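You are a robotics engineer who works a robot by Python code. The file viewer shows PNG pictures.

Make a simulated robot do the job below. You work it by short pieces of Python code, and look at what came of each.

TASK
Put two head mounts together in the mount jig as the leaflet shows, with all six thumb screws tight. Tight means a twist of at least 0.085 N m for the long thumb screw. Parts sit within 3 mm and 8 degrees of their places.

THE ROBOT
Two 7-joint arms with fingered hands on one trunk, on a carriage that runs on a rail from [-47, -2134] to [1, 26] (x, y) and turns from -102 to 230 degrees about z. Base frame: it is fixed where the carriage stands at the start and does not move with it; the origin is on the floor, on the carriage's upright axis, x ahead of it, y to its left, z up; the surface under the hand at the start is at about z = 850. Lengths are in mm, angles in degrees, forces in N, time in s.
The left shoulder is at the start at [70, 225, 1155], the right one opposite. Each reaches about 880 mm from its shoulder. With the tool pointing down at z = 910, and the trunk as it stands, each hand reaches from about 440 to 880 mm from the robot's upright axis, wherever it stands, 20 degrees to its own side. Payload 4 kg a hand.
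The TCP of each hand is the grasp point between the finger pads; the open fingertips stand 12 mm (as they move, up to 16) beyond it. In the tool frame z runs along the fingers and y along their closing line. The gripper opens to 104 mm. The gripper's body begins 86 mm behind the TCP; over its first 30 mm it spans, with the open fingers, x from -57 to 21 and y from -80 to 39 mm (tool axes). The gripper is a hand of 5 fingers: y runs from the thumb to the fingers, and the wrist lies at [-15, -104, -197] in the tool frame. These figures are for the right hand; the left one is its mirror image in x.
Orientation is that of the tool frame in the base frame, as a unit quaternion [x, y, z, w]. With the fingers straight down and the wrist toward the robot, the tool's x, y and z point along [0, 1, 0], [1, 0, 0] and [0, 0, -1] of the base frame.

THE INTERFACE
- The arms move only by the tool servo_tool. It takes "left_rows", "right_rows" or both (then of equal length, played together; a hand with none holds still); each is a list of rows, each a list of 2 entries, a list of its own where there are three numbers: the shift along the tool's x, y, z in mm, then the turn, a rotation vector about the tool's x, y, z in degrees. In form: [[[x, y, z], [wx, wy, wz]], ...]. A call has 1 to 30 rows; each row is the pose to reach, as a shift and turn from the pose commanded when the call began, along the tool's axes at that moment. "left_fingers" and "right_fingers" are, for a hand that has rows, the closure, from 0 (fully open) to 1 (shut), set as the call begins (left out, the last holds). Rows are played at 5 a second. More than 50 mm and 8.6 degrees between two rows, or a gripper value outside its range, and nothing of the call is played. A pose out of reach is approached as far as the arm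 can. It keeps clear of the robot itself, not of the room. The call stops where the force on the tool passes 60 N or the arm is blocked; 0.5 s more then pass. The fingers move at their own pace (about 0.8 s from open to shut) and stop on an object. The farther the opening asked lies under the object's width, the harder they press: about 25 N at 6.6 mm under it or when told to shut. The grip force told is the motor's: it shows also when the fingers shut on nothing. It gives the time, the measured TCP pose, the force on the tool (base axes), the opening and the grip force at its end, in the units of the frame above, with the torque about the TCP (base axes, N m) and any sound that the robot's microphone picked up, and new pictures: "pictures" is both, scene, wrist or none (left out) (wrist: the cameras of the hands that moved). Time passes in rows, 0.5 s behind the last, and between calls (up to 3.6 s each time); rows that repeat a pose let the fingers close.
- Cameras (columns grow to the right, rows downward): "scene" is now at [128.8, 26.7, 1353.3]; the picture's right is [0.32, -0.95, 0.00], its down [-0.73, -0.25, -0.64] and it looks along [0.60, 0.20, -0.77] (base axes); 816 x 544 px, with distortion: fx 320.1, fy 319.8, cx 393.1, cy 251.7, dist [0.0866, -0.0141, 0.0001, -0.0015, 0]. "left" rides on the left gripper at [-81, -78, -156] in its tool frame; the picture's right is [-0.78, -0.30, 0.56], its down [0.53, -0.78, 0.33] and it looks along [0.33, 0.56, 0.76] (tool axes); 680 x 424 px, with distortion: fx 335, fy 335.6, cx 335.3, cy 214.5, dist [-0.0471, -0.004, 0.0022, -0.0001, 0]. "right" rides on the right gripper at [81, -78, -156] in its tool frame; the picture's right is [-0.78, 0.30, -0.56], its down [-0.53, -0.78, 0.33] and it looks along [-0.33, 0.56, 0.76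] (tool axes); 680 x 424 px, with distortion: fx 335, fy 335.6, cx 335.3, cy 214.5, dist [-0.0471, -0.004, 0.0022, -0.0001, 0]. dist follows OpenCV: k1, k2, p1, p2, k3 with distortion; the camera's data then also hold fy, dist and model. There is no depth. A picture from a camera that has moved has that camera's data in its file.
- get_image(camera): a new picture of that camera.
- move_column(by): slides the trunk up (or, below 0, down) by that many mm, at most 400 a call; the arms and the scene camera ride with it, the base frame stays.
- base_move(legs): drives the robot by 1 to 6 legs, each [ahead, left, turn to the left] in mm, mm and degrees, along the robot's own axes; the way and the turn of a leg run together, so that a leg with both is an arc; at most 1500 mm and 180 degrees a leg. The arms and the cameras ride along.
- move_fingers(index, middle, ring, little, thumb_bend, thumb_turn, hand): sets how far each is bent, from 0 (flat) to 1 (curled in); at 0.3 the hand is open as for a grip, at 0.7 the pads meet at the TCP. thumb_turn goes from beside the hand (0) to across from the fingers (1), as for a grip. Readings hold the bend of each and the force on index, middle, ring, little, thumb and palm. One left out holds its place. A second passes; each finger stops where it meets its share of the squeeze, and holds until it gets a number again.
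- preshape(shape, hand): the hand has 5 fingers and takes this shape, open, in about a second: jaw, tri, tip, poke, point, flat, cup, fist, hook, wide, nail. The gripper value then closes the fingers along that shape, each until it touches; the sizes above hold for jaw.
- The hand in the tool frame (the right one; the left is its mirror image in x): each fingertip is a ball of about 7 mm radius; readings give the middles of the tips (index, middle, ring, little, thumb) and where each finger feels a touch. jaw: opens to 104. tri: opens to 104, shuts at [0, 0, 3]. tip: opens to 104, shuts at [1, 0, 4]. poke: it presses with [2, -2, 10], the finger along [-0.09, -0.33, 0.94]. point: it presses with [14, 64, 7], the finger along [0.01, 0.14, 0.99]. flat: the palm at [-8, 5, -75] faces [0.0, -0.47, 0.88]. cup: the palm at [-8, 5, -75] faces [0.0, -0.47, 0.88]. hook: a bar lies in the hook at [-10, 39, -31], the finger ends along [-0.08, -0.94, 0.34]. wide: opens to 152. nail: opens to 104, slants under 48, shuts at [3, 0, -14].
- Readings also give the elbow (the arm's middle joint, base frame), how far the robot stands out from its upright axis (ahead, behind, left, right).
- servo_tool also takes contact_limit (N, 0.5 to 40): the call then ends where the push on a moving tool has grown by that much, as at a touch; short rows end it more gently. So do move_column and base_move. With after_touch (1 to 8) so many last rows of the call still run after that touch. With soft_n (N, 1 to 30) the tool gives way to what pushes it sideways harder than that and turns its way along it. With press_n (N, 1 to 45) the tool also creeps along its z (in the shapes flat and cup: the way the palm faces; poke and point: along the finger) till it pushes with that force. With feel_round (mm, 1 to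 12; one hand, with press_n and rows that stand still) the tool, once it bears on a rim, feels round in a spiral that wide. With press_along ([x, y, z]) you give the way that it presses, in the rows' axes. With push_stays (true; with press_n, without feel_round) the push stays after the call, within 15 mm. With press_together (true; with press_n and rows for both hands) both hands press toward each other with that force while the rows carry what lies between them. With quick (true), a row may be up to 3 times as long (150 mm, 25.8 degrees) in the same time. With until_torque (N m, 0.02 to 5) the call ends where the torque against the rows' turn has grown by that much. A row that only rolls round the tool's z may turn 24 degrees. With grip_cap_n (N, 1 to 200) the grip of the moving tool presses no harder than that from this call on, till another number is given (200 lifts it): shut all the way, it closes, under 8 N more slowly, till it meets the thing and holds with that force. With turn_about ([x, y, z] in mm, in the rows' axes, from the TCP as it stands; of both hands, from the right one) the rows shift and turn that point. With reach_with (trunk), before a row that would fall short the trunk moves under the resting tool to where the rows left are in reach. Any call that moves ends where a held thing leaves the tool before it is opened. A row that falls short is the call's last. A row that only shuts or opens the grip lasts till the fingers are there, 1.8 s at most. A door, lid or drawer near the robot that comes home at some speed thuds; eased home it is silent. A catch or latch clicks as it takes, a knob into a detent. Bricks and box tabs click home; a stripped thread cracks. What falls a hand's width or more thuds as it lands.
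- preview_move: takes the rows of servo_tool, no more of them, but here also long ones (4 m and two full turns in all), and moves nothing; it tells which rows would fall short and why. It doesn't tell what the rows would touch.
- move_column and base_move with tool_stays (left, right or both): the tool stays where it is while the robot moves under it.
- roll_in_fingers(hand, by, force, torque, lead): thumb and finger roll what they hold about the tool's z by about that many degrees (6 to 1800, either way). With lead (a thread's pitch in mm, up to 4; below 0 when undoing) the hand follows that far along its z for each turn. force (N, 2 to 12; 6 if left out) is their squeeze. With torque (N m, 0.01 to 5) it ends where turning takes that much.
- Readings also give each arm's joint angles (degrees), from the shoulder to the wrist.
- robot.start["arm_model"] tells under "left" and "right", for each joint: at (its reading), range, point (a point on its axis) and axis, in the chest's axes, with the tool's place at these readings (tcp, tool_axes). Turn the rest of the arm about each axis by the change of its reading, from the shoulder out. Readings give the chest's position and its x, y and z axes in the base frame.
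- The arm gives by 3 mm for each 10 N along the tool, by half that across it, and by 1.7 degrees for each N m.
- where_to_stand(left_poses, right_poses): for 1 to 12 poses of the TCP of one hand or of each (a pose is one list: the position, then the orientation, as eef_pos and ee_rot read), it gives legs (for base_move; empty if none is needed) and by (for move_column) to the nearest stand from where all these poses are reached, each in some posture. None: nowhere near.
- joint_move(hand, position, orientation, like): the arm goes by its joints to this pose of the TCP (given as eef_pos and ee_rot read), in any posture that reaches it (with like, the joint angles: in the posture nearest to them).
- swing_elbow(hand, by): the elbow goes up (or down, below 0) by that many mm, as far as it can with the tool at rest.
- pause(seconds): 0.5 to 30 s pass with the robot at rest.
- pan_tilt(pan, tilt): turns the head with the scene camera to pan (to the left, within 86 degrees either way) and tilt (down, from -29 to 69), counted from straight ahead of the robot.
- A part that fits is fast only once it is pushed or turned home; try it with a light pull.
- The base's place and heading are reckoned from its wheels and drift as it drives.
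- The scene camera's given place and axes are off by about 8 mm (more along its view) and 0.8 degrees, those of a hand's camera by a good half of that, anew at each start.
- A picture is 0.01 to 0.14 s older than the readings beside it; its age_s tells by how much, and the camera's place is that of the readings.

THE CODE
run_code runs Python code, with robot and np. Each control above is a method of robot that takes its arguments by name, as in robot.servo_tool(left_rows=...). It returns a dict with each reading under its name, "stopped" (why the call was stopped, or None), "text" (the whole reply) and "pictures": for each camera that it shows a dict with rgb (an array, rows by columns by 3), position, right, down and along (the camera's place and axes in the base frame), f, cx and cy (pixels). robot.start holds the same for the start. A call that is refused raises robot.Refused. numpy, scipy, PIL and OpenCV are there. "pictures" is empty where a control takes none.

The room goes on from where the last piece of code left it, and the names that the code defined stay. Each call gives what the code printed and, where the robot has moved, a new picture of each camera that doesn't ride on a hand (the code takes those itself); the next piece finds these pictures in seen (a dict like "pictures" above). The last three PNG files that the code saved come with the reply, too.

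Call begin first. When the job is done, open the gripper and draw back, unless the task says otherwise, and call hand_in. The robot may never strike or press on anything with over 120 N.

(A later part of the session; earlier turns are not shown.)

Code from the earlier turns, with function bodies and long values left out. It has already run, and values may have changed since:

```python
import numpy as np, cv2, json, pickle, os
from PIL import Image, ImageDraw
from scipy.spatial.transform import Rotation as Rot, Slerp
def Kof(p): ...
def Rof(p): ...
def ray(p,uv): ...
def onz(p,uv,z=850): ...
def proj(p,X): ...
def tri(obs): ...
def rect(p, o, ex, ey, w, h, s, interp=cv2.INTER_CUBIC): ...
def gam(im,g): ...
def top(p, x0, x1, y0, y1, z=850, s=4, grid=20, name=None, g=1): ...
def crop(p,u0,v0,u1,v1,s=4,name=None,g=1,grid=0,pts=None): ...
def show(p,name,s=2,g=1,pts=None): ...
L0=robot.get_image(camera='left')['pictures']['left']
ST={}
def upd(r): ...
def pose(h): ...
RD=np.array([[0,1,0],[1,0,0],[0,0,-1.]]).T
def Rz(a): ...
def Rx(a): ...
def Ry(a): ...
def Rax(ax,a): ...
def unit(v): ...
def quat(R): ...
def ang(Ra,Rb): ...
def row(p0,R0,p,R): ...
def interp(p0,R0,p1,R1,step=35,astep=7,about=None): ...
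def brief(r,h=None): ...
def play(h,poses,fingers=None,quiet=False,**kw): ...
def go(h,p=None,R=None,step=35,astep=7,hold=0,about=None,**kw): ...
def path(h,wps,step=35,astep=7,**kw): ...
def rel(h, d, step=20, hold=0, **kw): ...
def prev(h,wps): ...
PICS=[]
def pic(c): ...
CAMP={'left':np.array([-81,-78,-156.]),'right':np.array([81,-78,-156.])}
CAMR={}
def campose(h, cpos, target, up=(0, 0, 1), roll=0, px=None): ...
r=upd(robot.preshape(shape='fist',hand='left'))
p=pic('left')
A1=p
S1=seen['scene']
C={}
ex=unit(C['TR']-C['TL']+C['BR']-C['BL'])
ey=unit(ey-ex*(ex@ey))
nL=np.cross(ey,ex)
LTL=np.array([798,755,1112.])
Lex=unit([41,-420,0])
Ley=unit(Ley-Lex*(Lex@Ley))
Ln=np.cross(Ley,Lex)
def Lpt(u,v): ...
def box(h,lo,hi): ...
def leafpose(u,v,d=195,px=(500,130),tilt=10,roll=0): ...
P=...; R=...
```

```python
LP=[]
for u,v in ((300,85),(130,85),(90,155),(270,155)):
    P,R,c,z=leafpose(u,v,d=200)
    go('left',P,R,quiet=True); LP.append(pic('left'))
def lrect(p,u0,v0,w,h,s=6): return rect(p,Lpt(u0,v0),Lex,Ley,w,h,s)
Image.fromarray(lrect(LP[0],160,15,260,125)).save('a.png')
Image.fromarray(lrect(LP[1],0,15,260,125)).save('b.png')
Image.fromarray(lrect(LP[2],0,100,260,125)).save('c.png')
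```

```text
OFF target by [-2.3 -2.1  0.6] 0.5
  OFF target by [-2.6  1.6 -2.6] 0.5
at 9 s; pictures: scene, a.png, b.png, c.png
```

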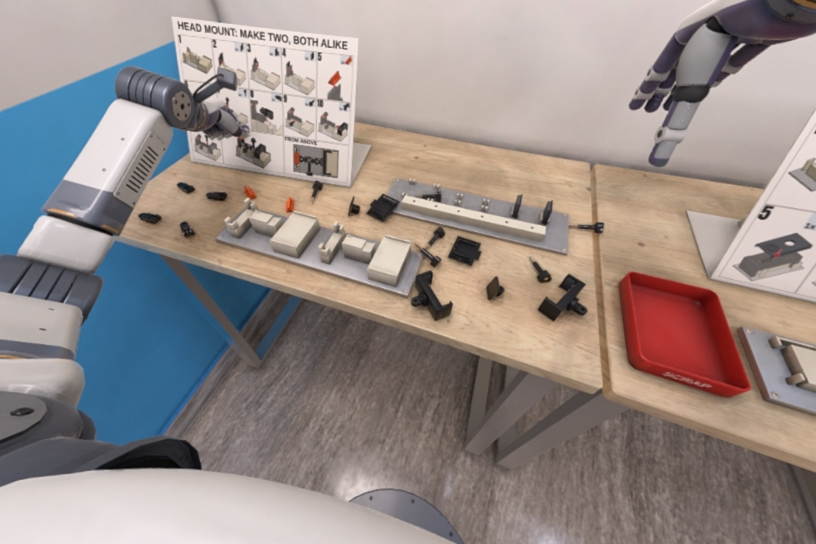

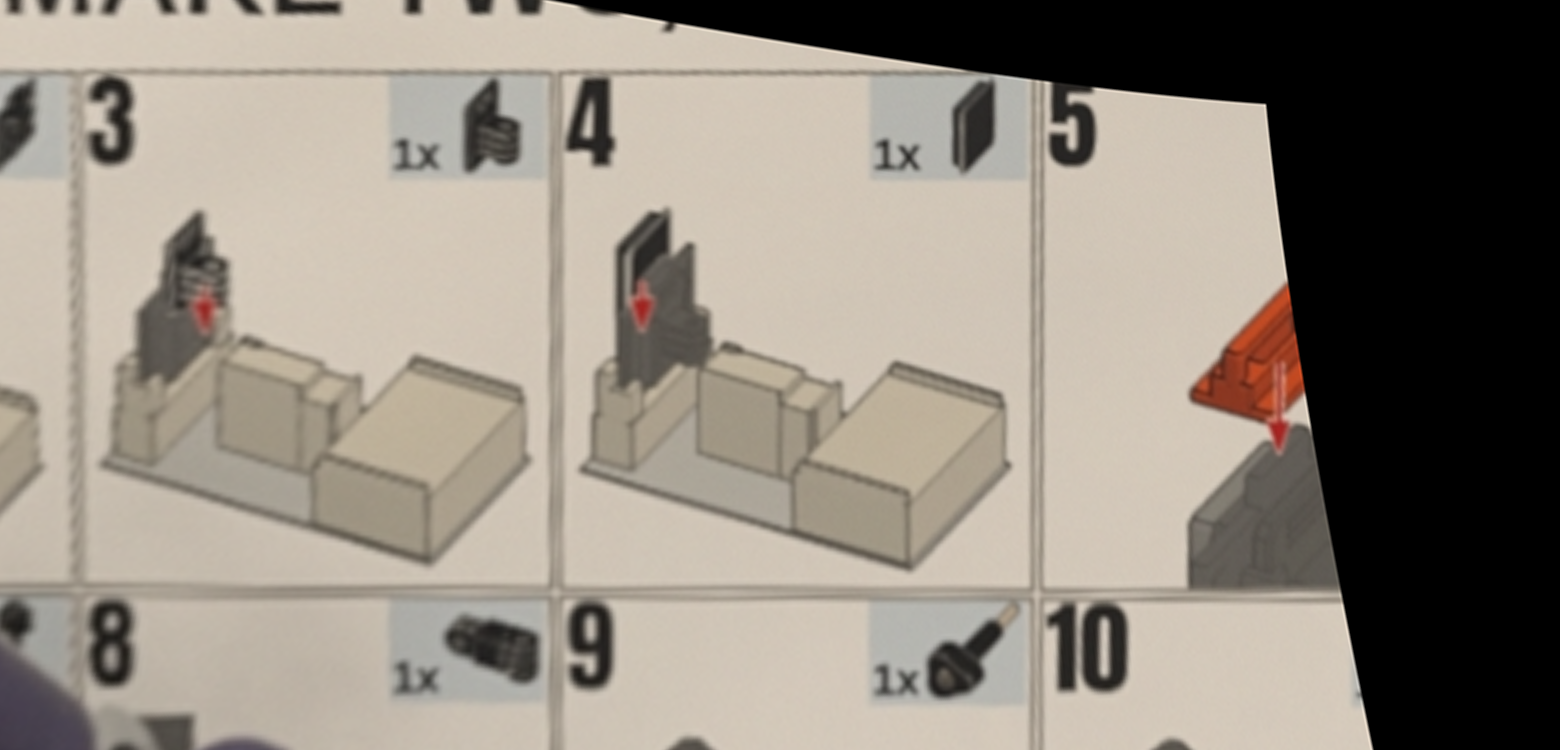

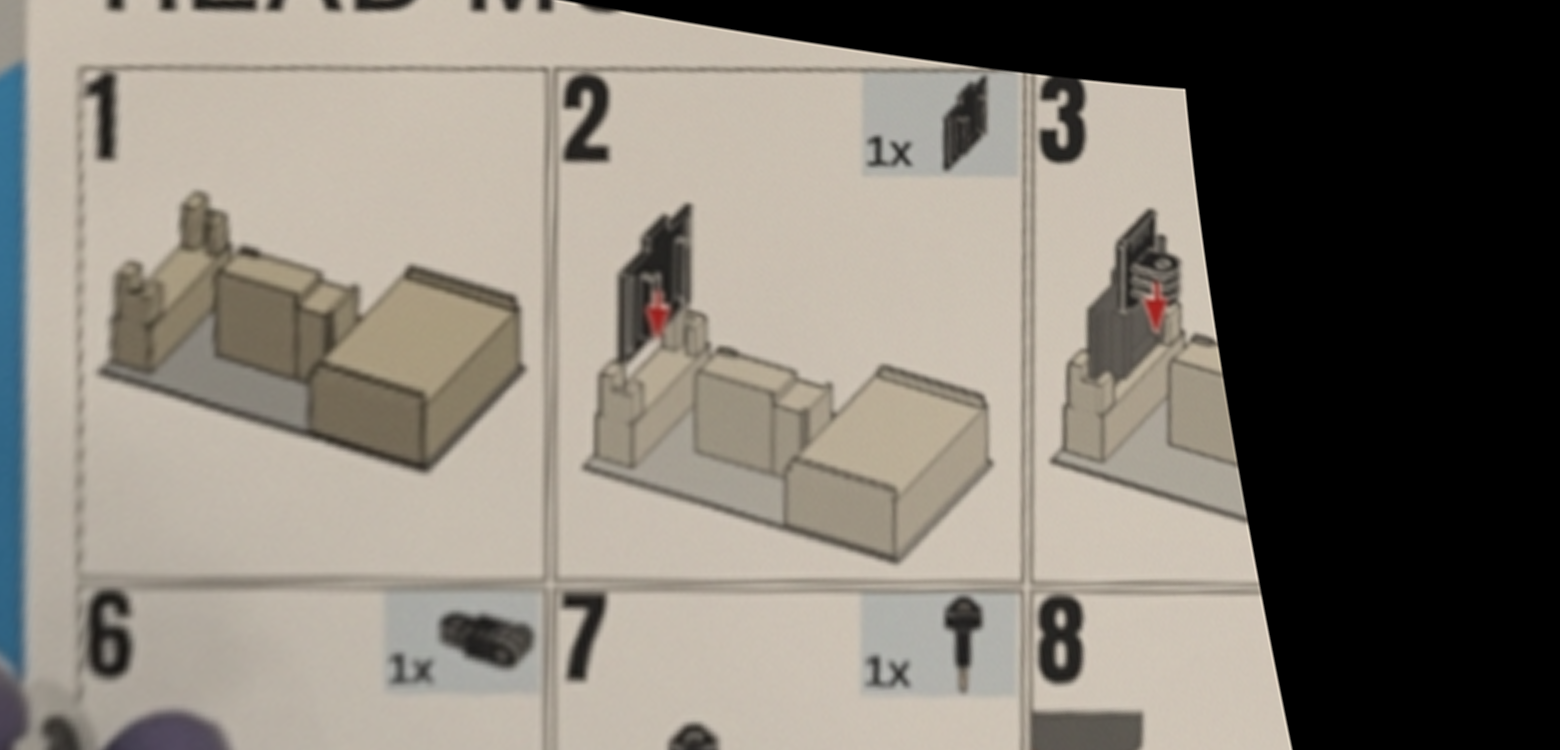

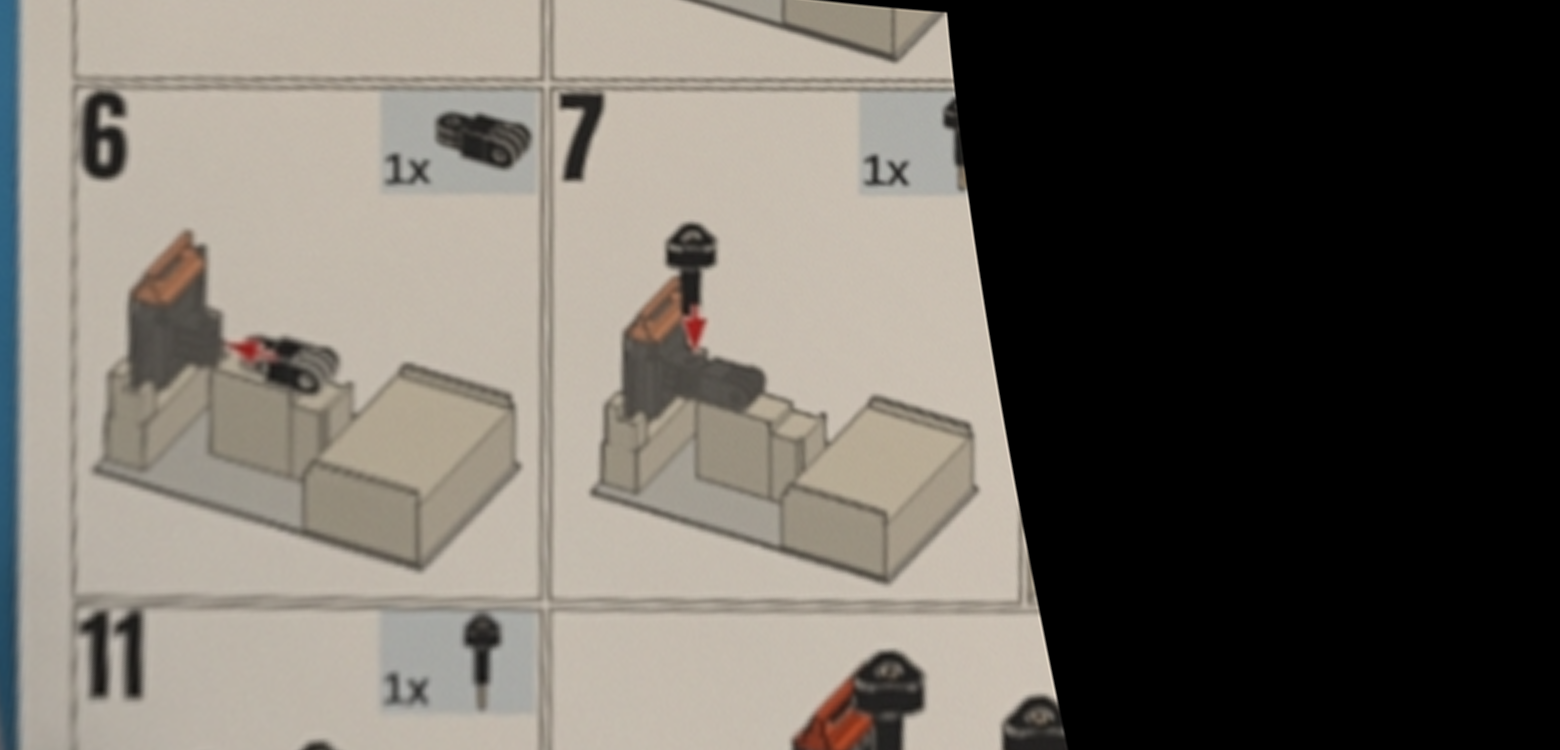

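```python
for u,v in ((375,150),(380,80)):
    P,R,c,z=leafpose(u,v,d=200)
    go('left',P,R,quiet=True); LP.append(pic('left'))
Image.fromarray(lrect(LP[3],160,105,180,105,8)).save('a.png')
Image.fromarray(lrect(LP[4],240,105,185,190,6)).save('b.png')
Image.fromarray(lrect(LP[5],240,15,185,105,8)).save('c.png')
for u,v in ((330,245),(200,245),(70,245)):
  for px,roll,tilt in (((500,300),0,0),((500,300),30,0),((500,250),45,10),((500,300),45,10)):
    P,R,c,z=leafpose(u,v,d=205,px=px,roll=roll,tilt=tilt); print(u,v,px,roll,P,round(c),round(z),P+R@[15,-104,-197])
```

```text
OFF target by [ 1.2 -4.3  1.1] 0.3
330 245 (500, 300) 0 [675.38 496.4  922.88] 32 869 [457.94 470.65 966.57]
330 245 (500, 300) 30 [697.48 483.39 958.55] 32 926 [ 480.19  494.56 1008.66]
330 245 (500, 250) 45 [705.9  487.44 958.22] 14 936 [ 513.69  494.75 1071.59]
330 245 (500, 300) 45 [719.54 470.47 970.7 ] 10 945 [ 519.42  499.07 1065.48]
200 245 (500, 300) 0 [662.74 625.78 922.88] 32 869 [445.31 600.04 966.57]
200 245 (500, 300) 30 [684.85 612.77 958.55] 32 926 [ 467.56  623.94 1008.66]
200 245 (500, 250) 45 [693.27 616.82 958.22] 14 936 [ 501.06  624.13 1071.59]
200 245 (500, 300) 45 [706.91 599.86 970.7 ] 10 945 [ 506.79  628.45 1065.48]
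70 245 (500, 300) 0 [650.11 755.17 922.88] 32 869 [432.68 729.42 966.57]
70 245 (500, 300) 30 [672.22 742.16 958.55] 32 926 [ 454.93  753.33 1008.66]
70 245 (500, 250) 45 [680.64 746.21 958.22] 14 936 [ 488.43  753.52 1071.59]
70 245 (500, 300) 45 [694.28 729.24 970.7 ] 10 945 [ 494.16  757.84 1065.48]
at 12 s; pictures: scene, a.png, b.png, c.png
```

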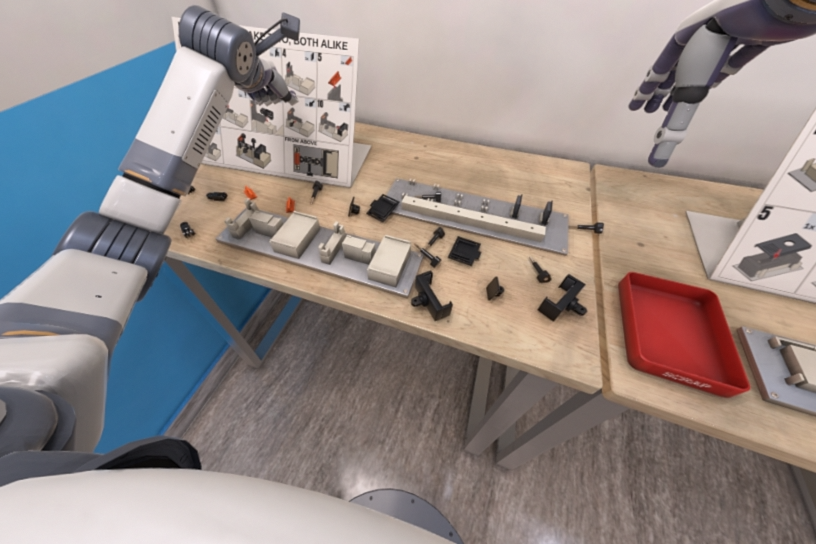

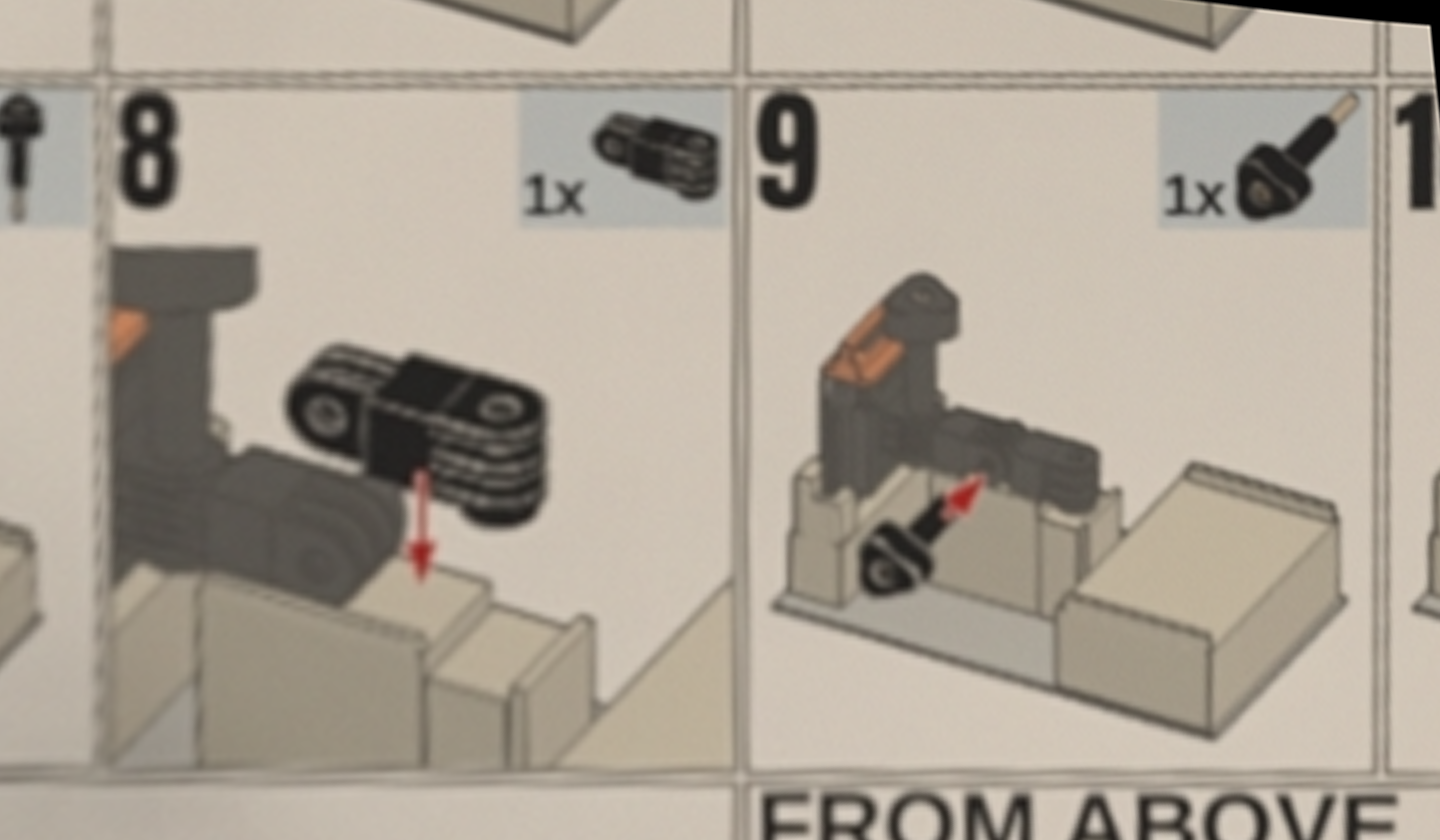

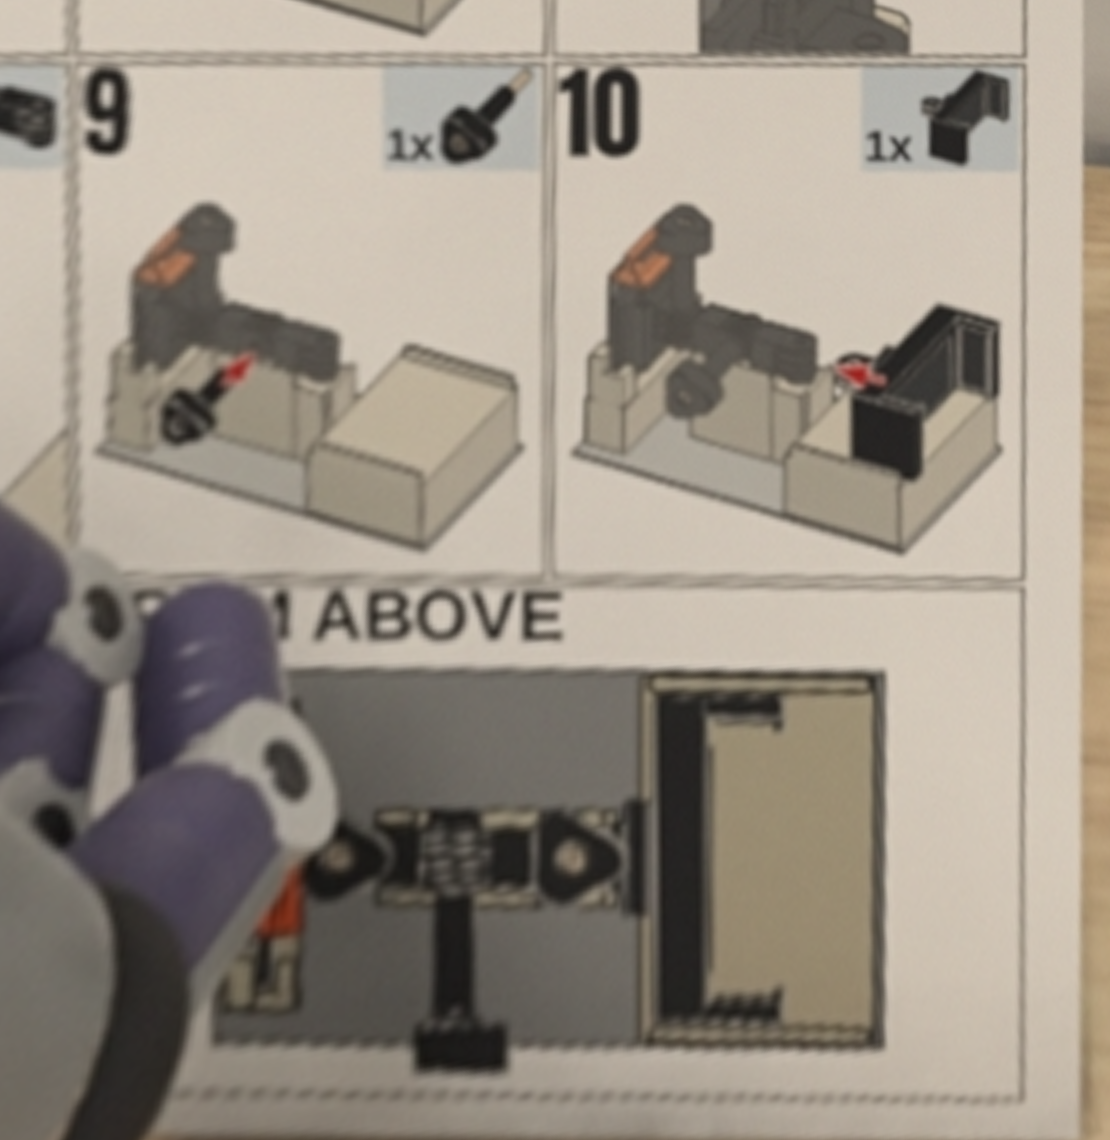

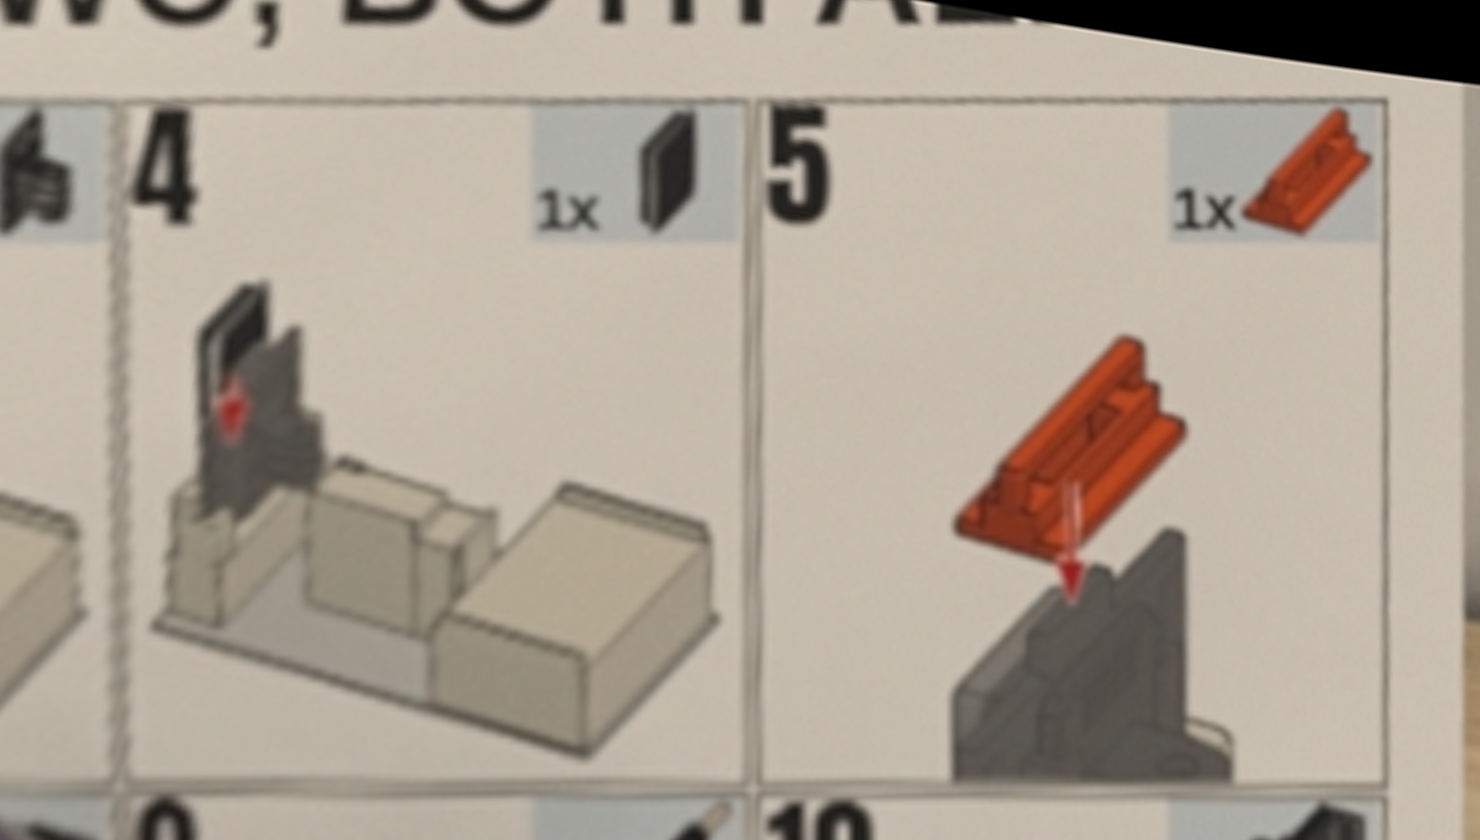

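```python
p0,R0=pose('left'); go('left',p0+Ln*40,quiet=True)
for u,v in ((330,245),(190,245),(70,245)):
    P,R,c,z=leafpose(u,v,d=215,px=(490,290),roll=30,tilt=3)
    print(P,c,z,P+R@[15,-104,-197])
    go('left',P,R,quiet=True,step=25); LP.append(pic('left')); print(ST['left_elbow'])
Image.fromarray(lrect(LP[6],245,190,180,105,8)).save('a.png')
Image.fromarray(lrect(LP[7],90,190,180,105,8)).save('b.png')
Image.fromarray(lrect(LP[8],0,190,130,105,8)).save('c.png')
```

```text
[690.78 481.58 958.13] 33.45628580020303 928.2082005127664 [ 478.5   494.63 1026.08]
[160.8, 508.9, 990.7]
[677.18 620.92 958.13] 33.45628580020301 928.2082005127663 [ 464.9   633.97 1026.08]
[173.4, 549.1, 1120.3]
[665.52 740.35 958.13] 33.45628580020307 928.2082005127663 [ 453.24  753.4  1026.08]
  OFF target by [-0.1 -7.8 -1.5] 0.3
[260.2, 497.3, 1091.8]
at 18 s; pictures: scene, a.png, b.png, c.png
```

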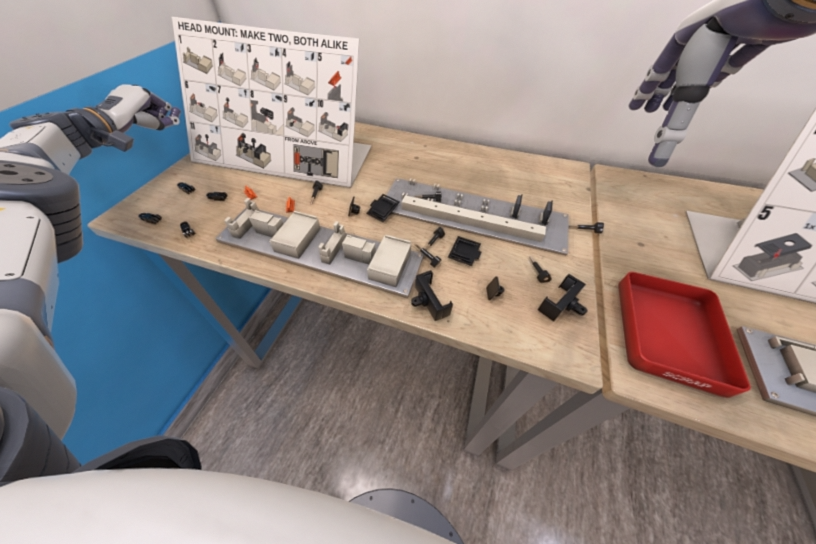

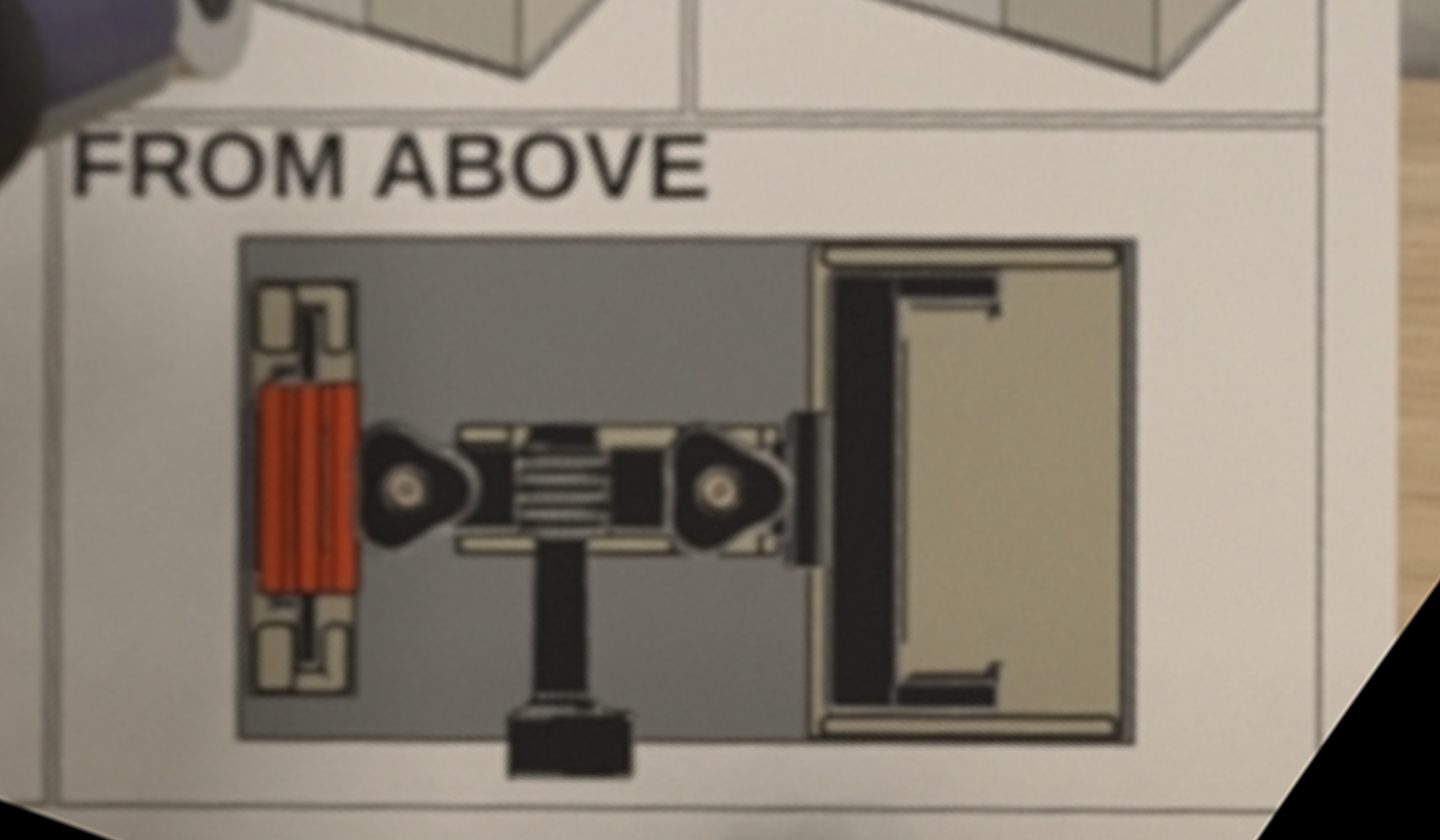

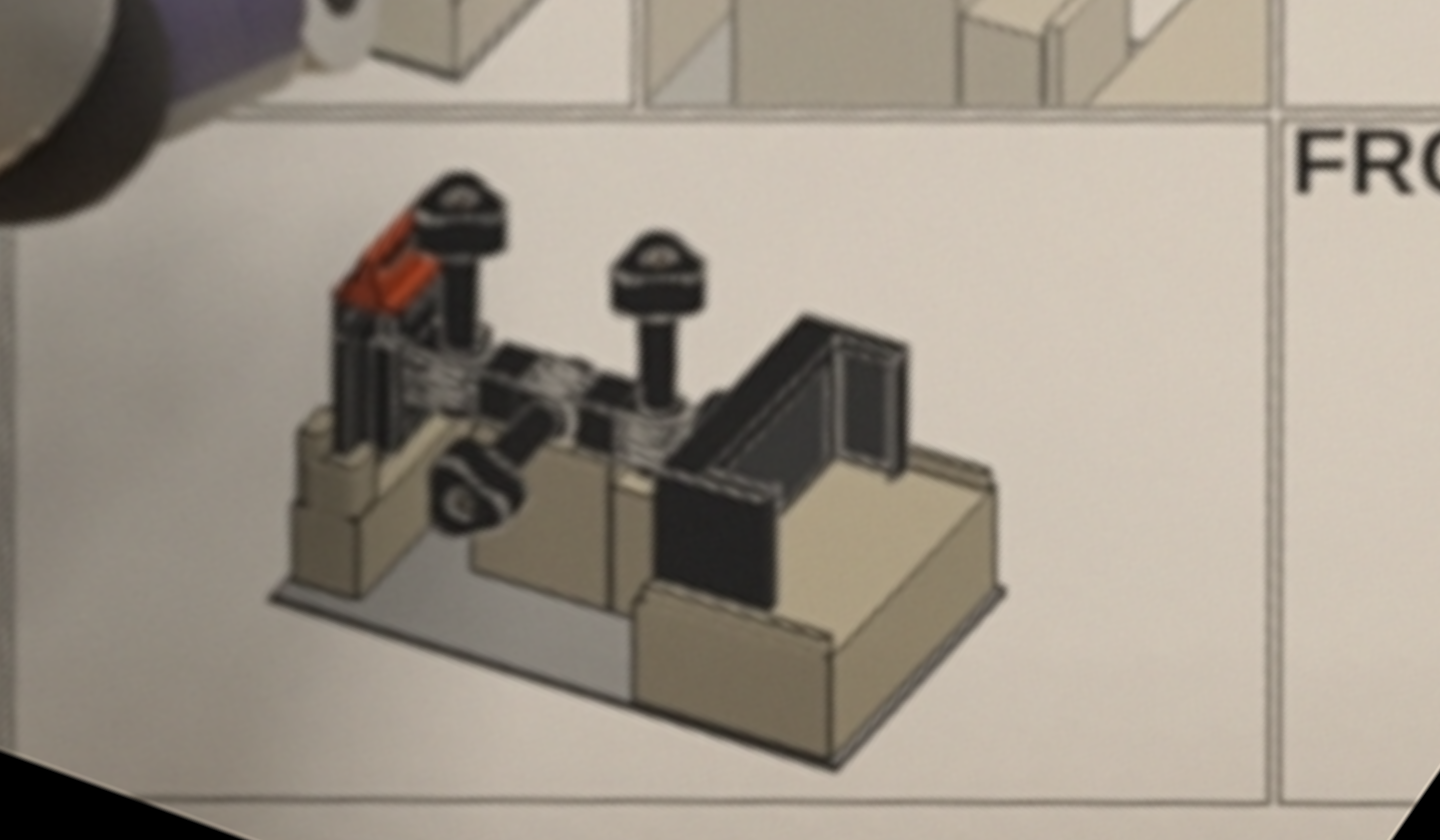

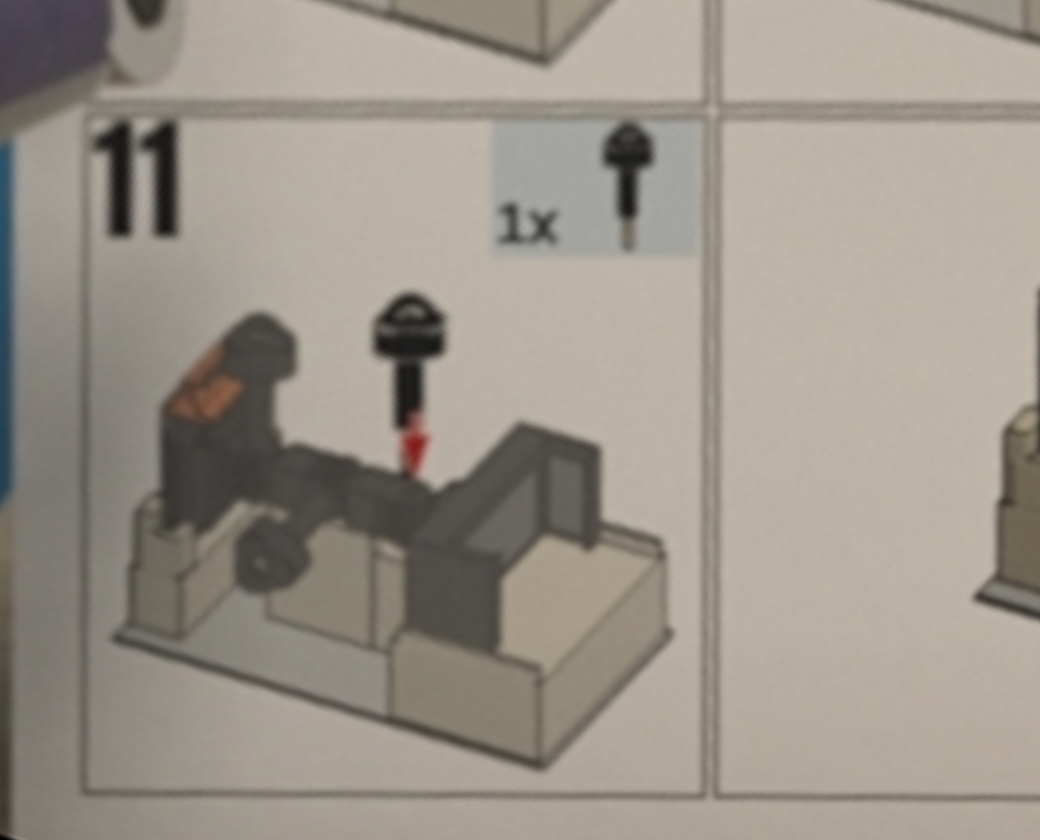

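```python
for p in PICS:
    st=p['st']; p0=np.array(st['left_eef_pos']); Rt=Rot.from_quat(st['left_ee_rot']).as_matrix()
    print(Rt.T@(p['position']-p0), Rot.from_matrix(CAMR['left'].T@Rt.T@Rof(p)).as_rotvec(degrees=True), p['age_s'], st['chest position'], st['robot x, y, heading'])
p0,R0=pose('left'); go('left',p0+Ln*100+[0,-60,20])
print(ST['text'])
r=upd(robot.pause(seconds=0.5)); print(r['text'])
r=upd(robot.pause(seconds=0.5)); print(r['text'])
```

```text
[ -81.6   -79.34 -155.47] [-0.23  0.01  0.09] 0.03 [0.2, 0.6, 1153.5] [3.7, 1.7, -0.0]
[ -82.13  -77.2  -154.99] [ 0.05  0.04 -0.08] 0.019 [0.2, 0.4, 1153.5] [3.7, 1.7, -0.0]
[ -82.07  -76.53 -155.03] [-0.08 -0.17  0.13] 0.048 [0.2, 0.5, 1153.5] [3.7, 1.7, -0.0]
[ -81.34  -78.31 -155.39] [-0.04 -0.15  0.05] 0.028 [-0.1, 1.0, 1153.5] [3.7, 1.7, -0.0]
[ -81.15  -79.23 -154.35] [-0.04 -0.   -0.15] 0.04 [-0.4, -0.0, 1154.9] [3.7, 1.7, -0.0]
[ -78.86  -77.6  -155.31] [ 0.02 -0.06  0.09] 0.036 [-0.9, -0.1, 1154.3] [3.7, 1.7, -0.0]
[ -81.73  -76.8  -155.05] [-0.07  0.13  0.1 ] 0.034 [-1.1, -0.1, 1154.3] [3.7, 1.7, -0.0]
[ -81.13  -78.06 -155.13] [-0.07  0.06  0.  ] 0.026 [-0.9, 0.0, 1153.8] [3.7, 1.7, -0.0]
[ -82.09  -77.95 -156.6 ] [-0.04  0.03 -0.08] 0.02 [-0.9, 0.0, 1153.8] [3.7, 1.7, -0.0]
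[ -80.67  -77.37 -154.87] [-0.03  0.04  0.09] 0.032 [-1.3, 0.0, 1153.8] [3.7, 1.7, -0.0]
t=19.6 stop=None | left p=[579.9, 666.2, 1029.4] F=[0.5, 0.3, -0.2] T=[-0.01, 0.01, 0.0] open=0.0 grip=0.1 ff=[0.0, 0.0, 0.0, 0.0, 0.0, 0.0]
   left joints allow a turn about the tool's z of: [80.0, -200.0]
  OFF target by [0.5 2.  2.5] 0.1
time: 19.6
left_eef_pos: [579.9, 666.2, 1029.4]
left_ee_rot: [0.643, 0.666, 0.256, 0.278]
left_wrist_force: [0.5, 0.3, -0.2]
left_wrist_torque: [-0.01, 0.01, 0.0]
left_opening: 0.0
left_grip_force: 0.1
left_shape: fist
left_bend: [1.0, 1.0, 1.0, 1.0, 0.85, 0.85]
left_finger forces: [0.0, 0.0, 0.0, 0.0, 0.0, 0.0]
left_fingertips: [[-4.6, -5.2, -57.9], [9.7, -7.4, -57.2], [25.6, -8.8, -62.1], [37.2, -10.0, -68.0], [-20.1, 17.8, -18.8]]
left_joint angles: [91.2, 93.1, -101.5, 75.7, 5.5, 16.7, 86.6]
left_elbow: [69.7, 566.1, 1149.6]
right_eef_pos: [545.9, -130.6, 1157.2]
right_ee_rot: [0.707, 0.707, 0.0, 0.0]
right_wrist_force: [-0.2, -0.1, 0.0]
right_wrist_torque: [0.01, 0.02, -0.01]
right_opening: 103.2
right_grip_force: 0.1
right_shape: jaw
right_bend: [0.3, 0.3, 0.3, 0.3, 0.3, 0.97]
right_finger forces: [0.0, 0.0, 0.0, 0.1, 0.0, 0.0]
right_fingertips: [[5.7, 57.9, 3.0], [-10.7, 59.3, 4.3], [-27.4, 59.9, -0.3], [-42.9, 57.1, -18.6], [0.2, -59.0, 1.4]]
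right_joint angles: [96.3, 36.0, -61.7, 106.3, -111.6, 104.7, -118.7]
right_elbow: [350.7, -410.1, 1194.2]
left joints allow a turn about the tool's z of: [80.0, -200.0]
trunk travel left (down, up): [-650.0, 290.0]
robot x, y, heading: [3.7, 1.7, -0.0]
stands out: [622.0, 228.0, 731.0, 2356.0]
chest position: [1.3, 0.7, 1154.5]
chest axes: [[1.0, 0.0, -0.0006], [0.0, 1.0, -0.0002], [0.0006, 0.0002, 1.0]]
head pan, tilt: [18.7, 50.6]
time: 20.1
left_eef_pos: [579.4, 666.1, 1029.8]
left_ee_rot: [0.643, 0.666, 0.256, 0.278]
left_wrist_force: [-1.2, -0.1, -0.4]
left_mean force: [0.04, 0.17, 0.0]
left_wrist_torque: [-0.02, 0.0, -0.01]
left_opening: 0.0
left_grip_force: 0.1
left_shape: fist
left_bend: [1.0, 1.0, 1.0, 1.0, 0.85, 0.85]
left_finger forces: [0.0, 0.1, 0.0, 0.0, 0.0, 0.0]
left_fingertips: [[-4.6, -5.2, -57.9], [9.7, -7.4, -57.2], [25.6, -8.8, -62.1], [37.2, -10.0, -68.0], [-20.1, 17.8, -18.8]]
left_joint angles: [91.2, 93.1, -101.4, 75.7, 5.4, 16.8, 86.7]
left_elbow: [69.7, 566.1, 1149.6]
right_eef_pos: [545.5, -130.7, 1157.5]
right_ee_rot: [0.707, 0.707, 0.0, 0.0]
right_wrist_force: [-0.4, 0.9, 0.2]
right_mean force: [-0.14, -0.13, 0.37]
right_wrist_torque: [0.0, 0.02, 0.0]
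right_opening: 103.2
right_grip_force: 0.1
right_shape: jaw
right_bend: [0.3, 0.3, 0.3, 0.3, 0.3, 0.97]
right_finger forces: [0.0, 0.1, 0.1, 0.1, 0.0, 0.1]
right_fingertips: [[5.7, 57.9, 3.0], [-10.7, 59.3, 4.3], [-27.4, 59.9, -0.3], [-42.9, 57.1, -18.6], [0.2, -59.0, 1.4]]
right_joint angles: [96.3, 35.9, -61.7, 106.3, -111.6, 104.7, -118.7]
right_elbow: [350.7, -410.1, 1194.2]
trunk travel left (down, up): [-650.0, 290.0]
robot x, y, heading: [3.7, 1.7, -0.0]
stands out: [621.0, 228.0, 731.0, 2356.0]
chest position: [0.9, 0.6, 1154.5]
chest axes: [[1.0, 0.0, -0.0002], [0.0, 1.0, -0.0001], [0.0002, 0.0001, 1.0]]
head pan, tilt: [18.7, 50.6]
time: 20.6
left_eef_pos: [579.2, 666.7, 1028.7]
left_ee_rot: [0.643, 0.666, 0.256, 0.278]
left_wrist_force: [-0.4, 0.3, -0.5]
left_mean force: [0.28, -0.31, 0.27]
left_wrist_torque: [-0.03, 0.02, -0.03]
left_opening: 0.0
left_grip_force: 0.1
left_shape: fist
left_bend: [1.0, 1.0, 1.0, 1.0, 0.85, 0.85]
left_finger forces: [0.0, 0.0, 0.1, 0.0, 0.0, 0.1]
left_fingertips: [[-4.6, -5.2, -57.9], [9.7, -7.4, -57.2], [25.6, -8.8, -62.1], [37.2, -10.0, -68.0], [-20.1, 17.8, -18.8]]
left_joint angles: [91.2, 93.1, -101.4, 75.7, 5.4, 16.8, 86.7]
left_elbow: [69.7, 566.1, 1149.6]
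right_eef_pos: [545.4, -130.7, 1157.6]
right_ee_rot: [0.707, 0.707, 0.0, 0.0]
right_wrist_force: [-0.8, 0.5, -0.2]
right_mean force: [0.03, 0.03, -0.21]
right_wrist_torque: [0.04, 0.01, -0.01]
right_opening: 103.2
right_grip_force: 0.0
right_shape: jaw
right_bend: [0.3, 0.3, 0.3, 0.3, 0.3, 0.97]
right_finger forces: [0.0, 0.0, 0.0, 0.1, 0.1, 0.0]
right_fingertips: [[5.7, 57.9, 3.0], [-10.7, 59.3, 4.3], [-27.4, 59.9, -0.3], [-42.9, 57.1, -18.6], [0.2, -59.0, 1.4]]
right_joint angles: [96.3, 35.9, -61.7, 106.3, -111.6, 104.7, -118.7]
right_elbow: [350.7, -410.1, 1194.2]
trunk travel left (down, up): [-650.0, 290.0]
robot x, y, heading: [3.7, 1.7, -0.0]
stands out: [621.0, 228.0, 731.0, 2356.0]
chest position: [0.8, 0.5, 1154.5]
chest axes: [[1.0, 0.0, -0.0001], [0.0, 1.0, 0.0], [0.0001, 0.0, 1.0]]
head pan, tilt: [18.7, 50.6]
at 21 s; pictures: scene
```

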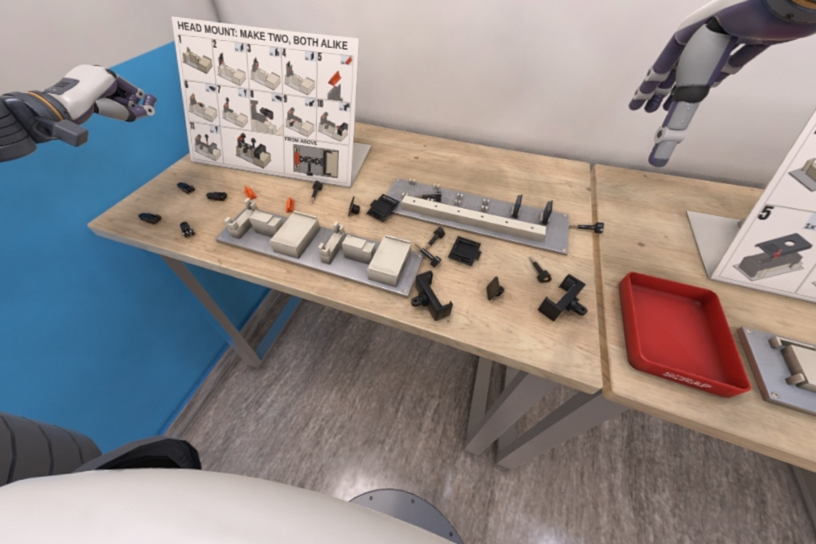

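```python
lib2 = r'''
def cam_at(h,c,R): return np.array(c,float)-R@CAMP[h]
def settle(t=0.5): return upd(robot.pause(seconds=t))
def snap(h,t=0.5):
    settle(t); return pic(h)
def leafclear(h,P,R,lo=(-58,-52,-129),hi=(28,41,-12)):
    B=P+box(h,lo,hi)@R.T
    d=(B-LTL)@Ln; m=(B[:,1]>290)&(B[:,2]<1140)
    return d[m].min() if m.any() else 999, B[:,2].min()
'''
open('lib2.py','w').write(lib2); exec(lib2)
CAMP['left']=np.array([-81.4,-77.9,-155.3])
go('left',[540,680,1000],RD,quiet=True)
SC=[]
for c,yaw in (((490,680,1075),0),((490,590,1075),0),((490,480,1090),0),((490,380,1090),0),((490,280,1090),0),((490,180,1090),0),((590,130,1085),-20),((590,260,1085),-30),((570,400,1085),-10)):
    R=Rz(yaw)@RD; P=cam_at('left',c,R); cl=leafclear('left',P,R); print(c,P,cl)
    if cl[0]<20: continue
    go('left',P,R,quiet=True); SC.append(snap('left'))
show(SC[0],'a.png'); show(SC[2],'b.png'); show(SC[4],'c.png')
```

```text
(490, 680, 1075) [567.9 761.4 919.7] (np.float64(66.69325556301797), np.float64(931.7))
  OFF target by [ -5.4 -17.7  13.9] 0.3
(490, 590, 1075) [567.9 671.4 919.7] (np.float64(74.25299065603588), np.float64(931.7))
  OFF target by [-3.8 -0.4 -2.1] 0.5
(490, 480, 1090) [567.9 561.4 934.7] (np.float64(91.03092612785667), np.float64(946.7))
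(490, 380, 1090) [567.9 461.4 934.7] (np.float64(99.43063178676547), np.float64(946.7))
  OFF target by [ 4.  -2.9 -2.1] 0.2
(490, 280, 1090) [567.9 361.4 934.7] (np.float64(107.83033744567425), np.float64(946.7))
(490, 180, 1090) [567.9 261.4 934.7] (np.float64(116.23004310458302), np.float64(946.7))
  OFF target by [-2.8 79.9 -1.5] 0.5
(590, 130, 1085) [691.04 179.85 929.7 ] (999, np.float64(941.7))
  OFF target by [1.1 2.7 4.2] 0.4
(590, 260, 1085) [698.16 291.54 929.7 ] (np.float64(-18.753050642024554), np.float64(941.7))
(570, 400, 1085) [660.85 466.64 929.7 ] (np.float64(9.039060390049107), np.float64(941.7))
at 37 s; pictures: scene, a.png, b.png, c.png
```

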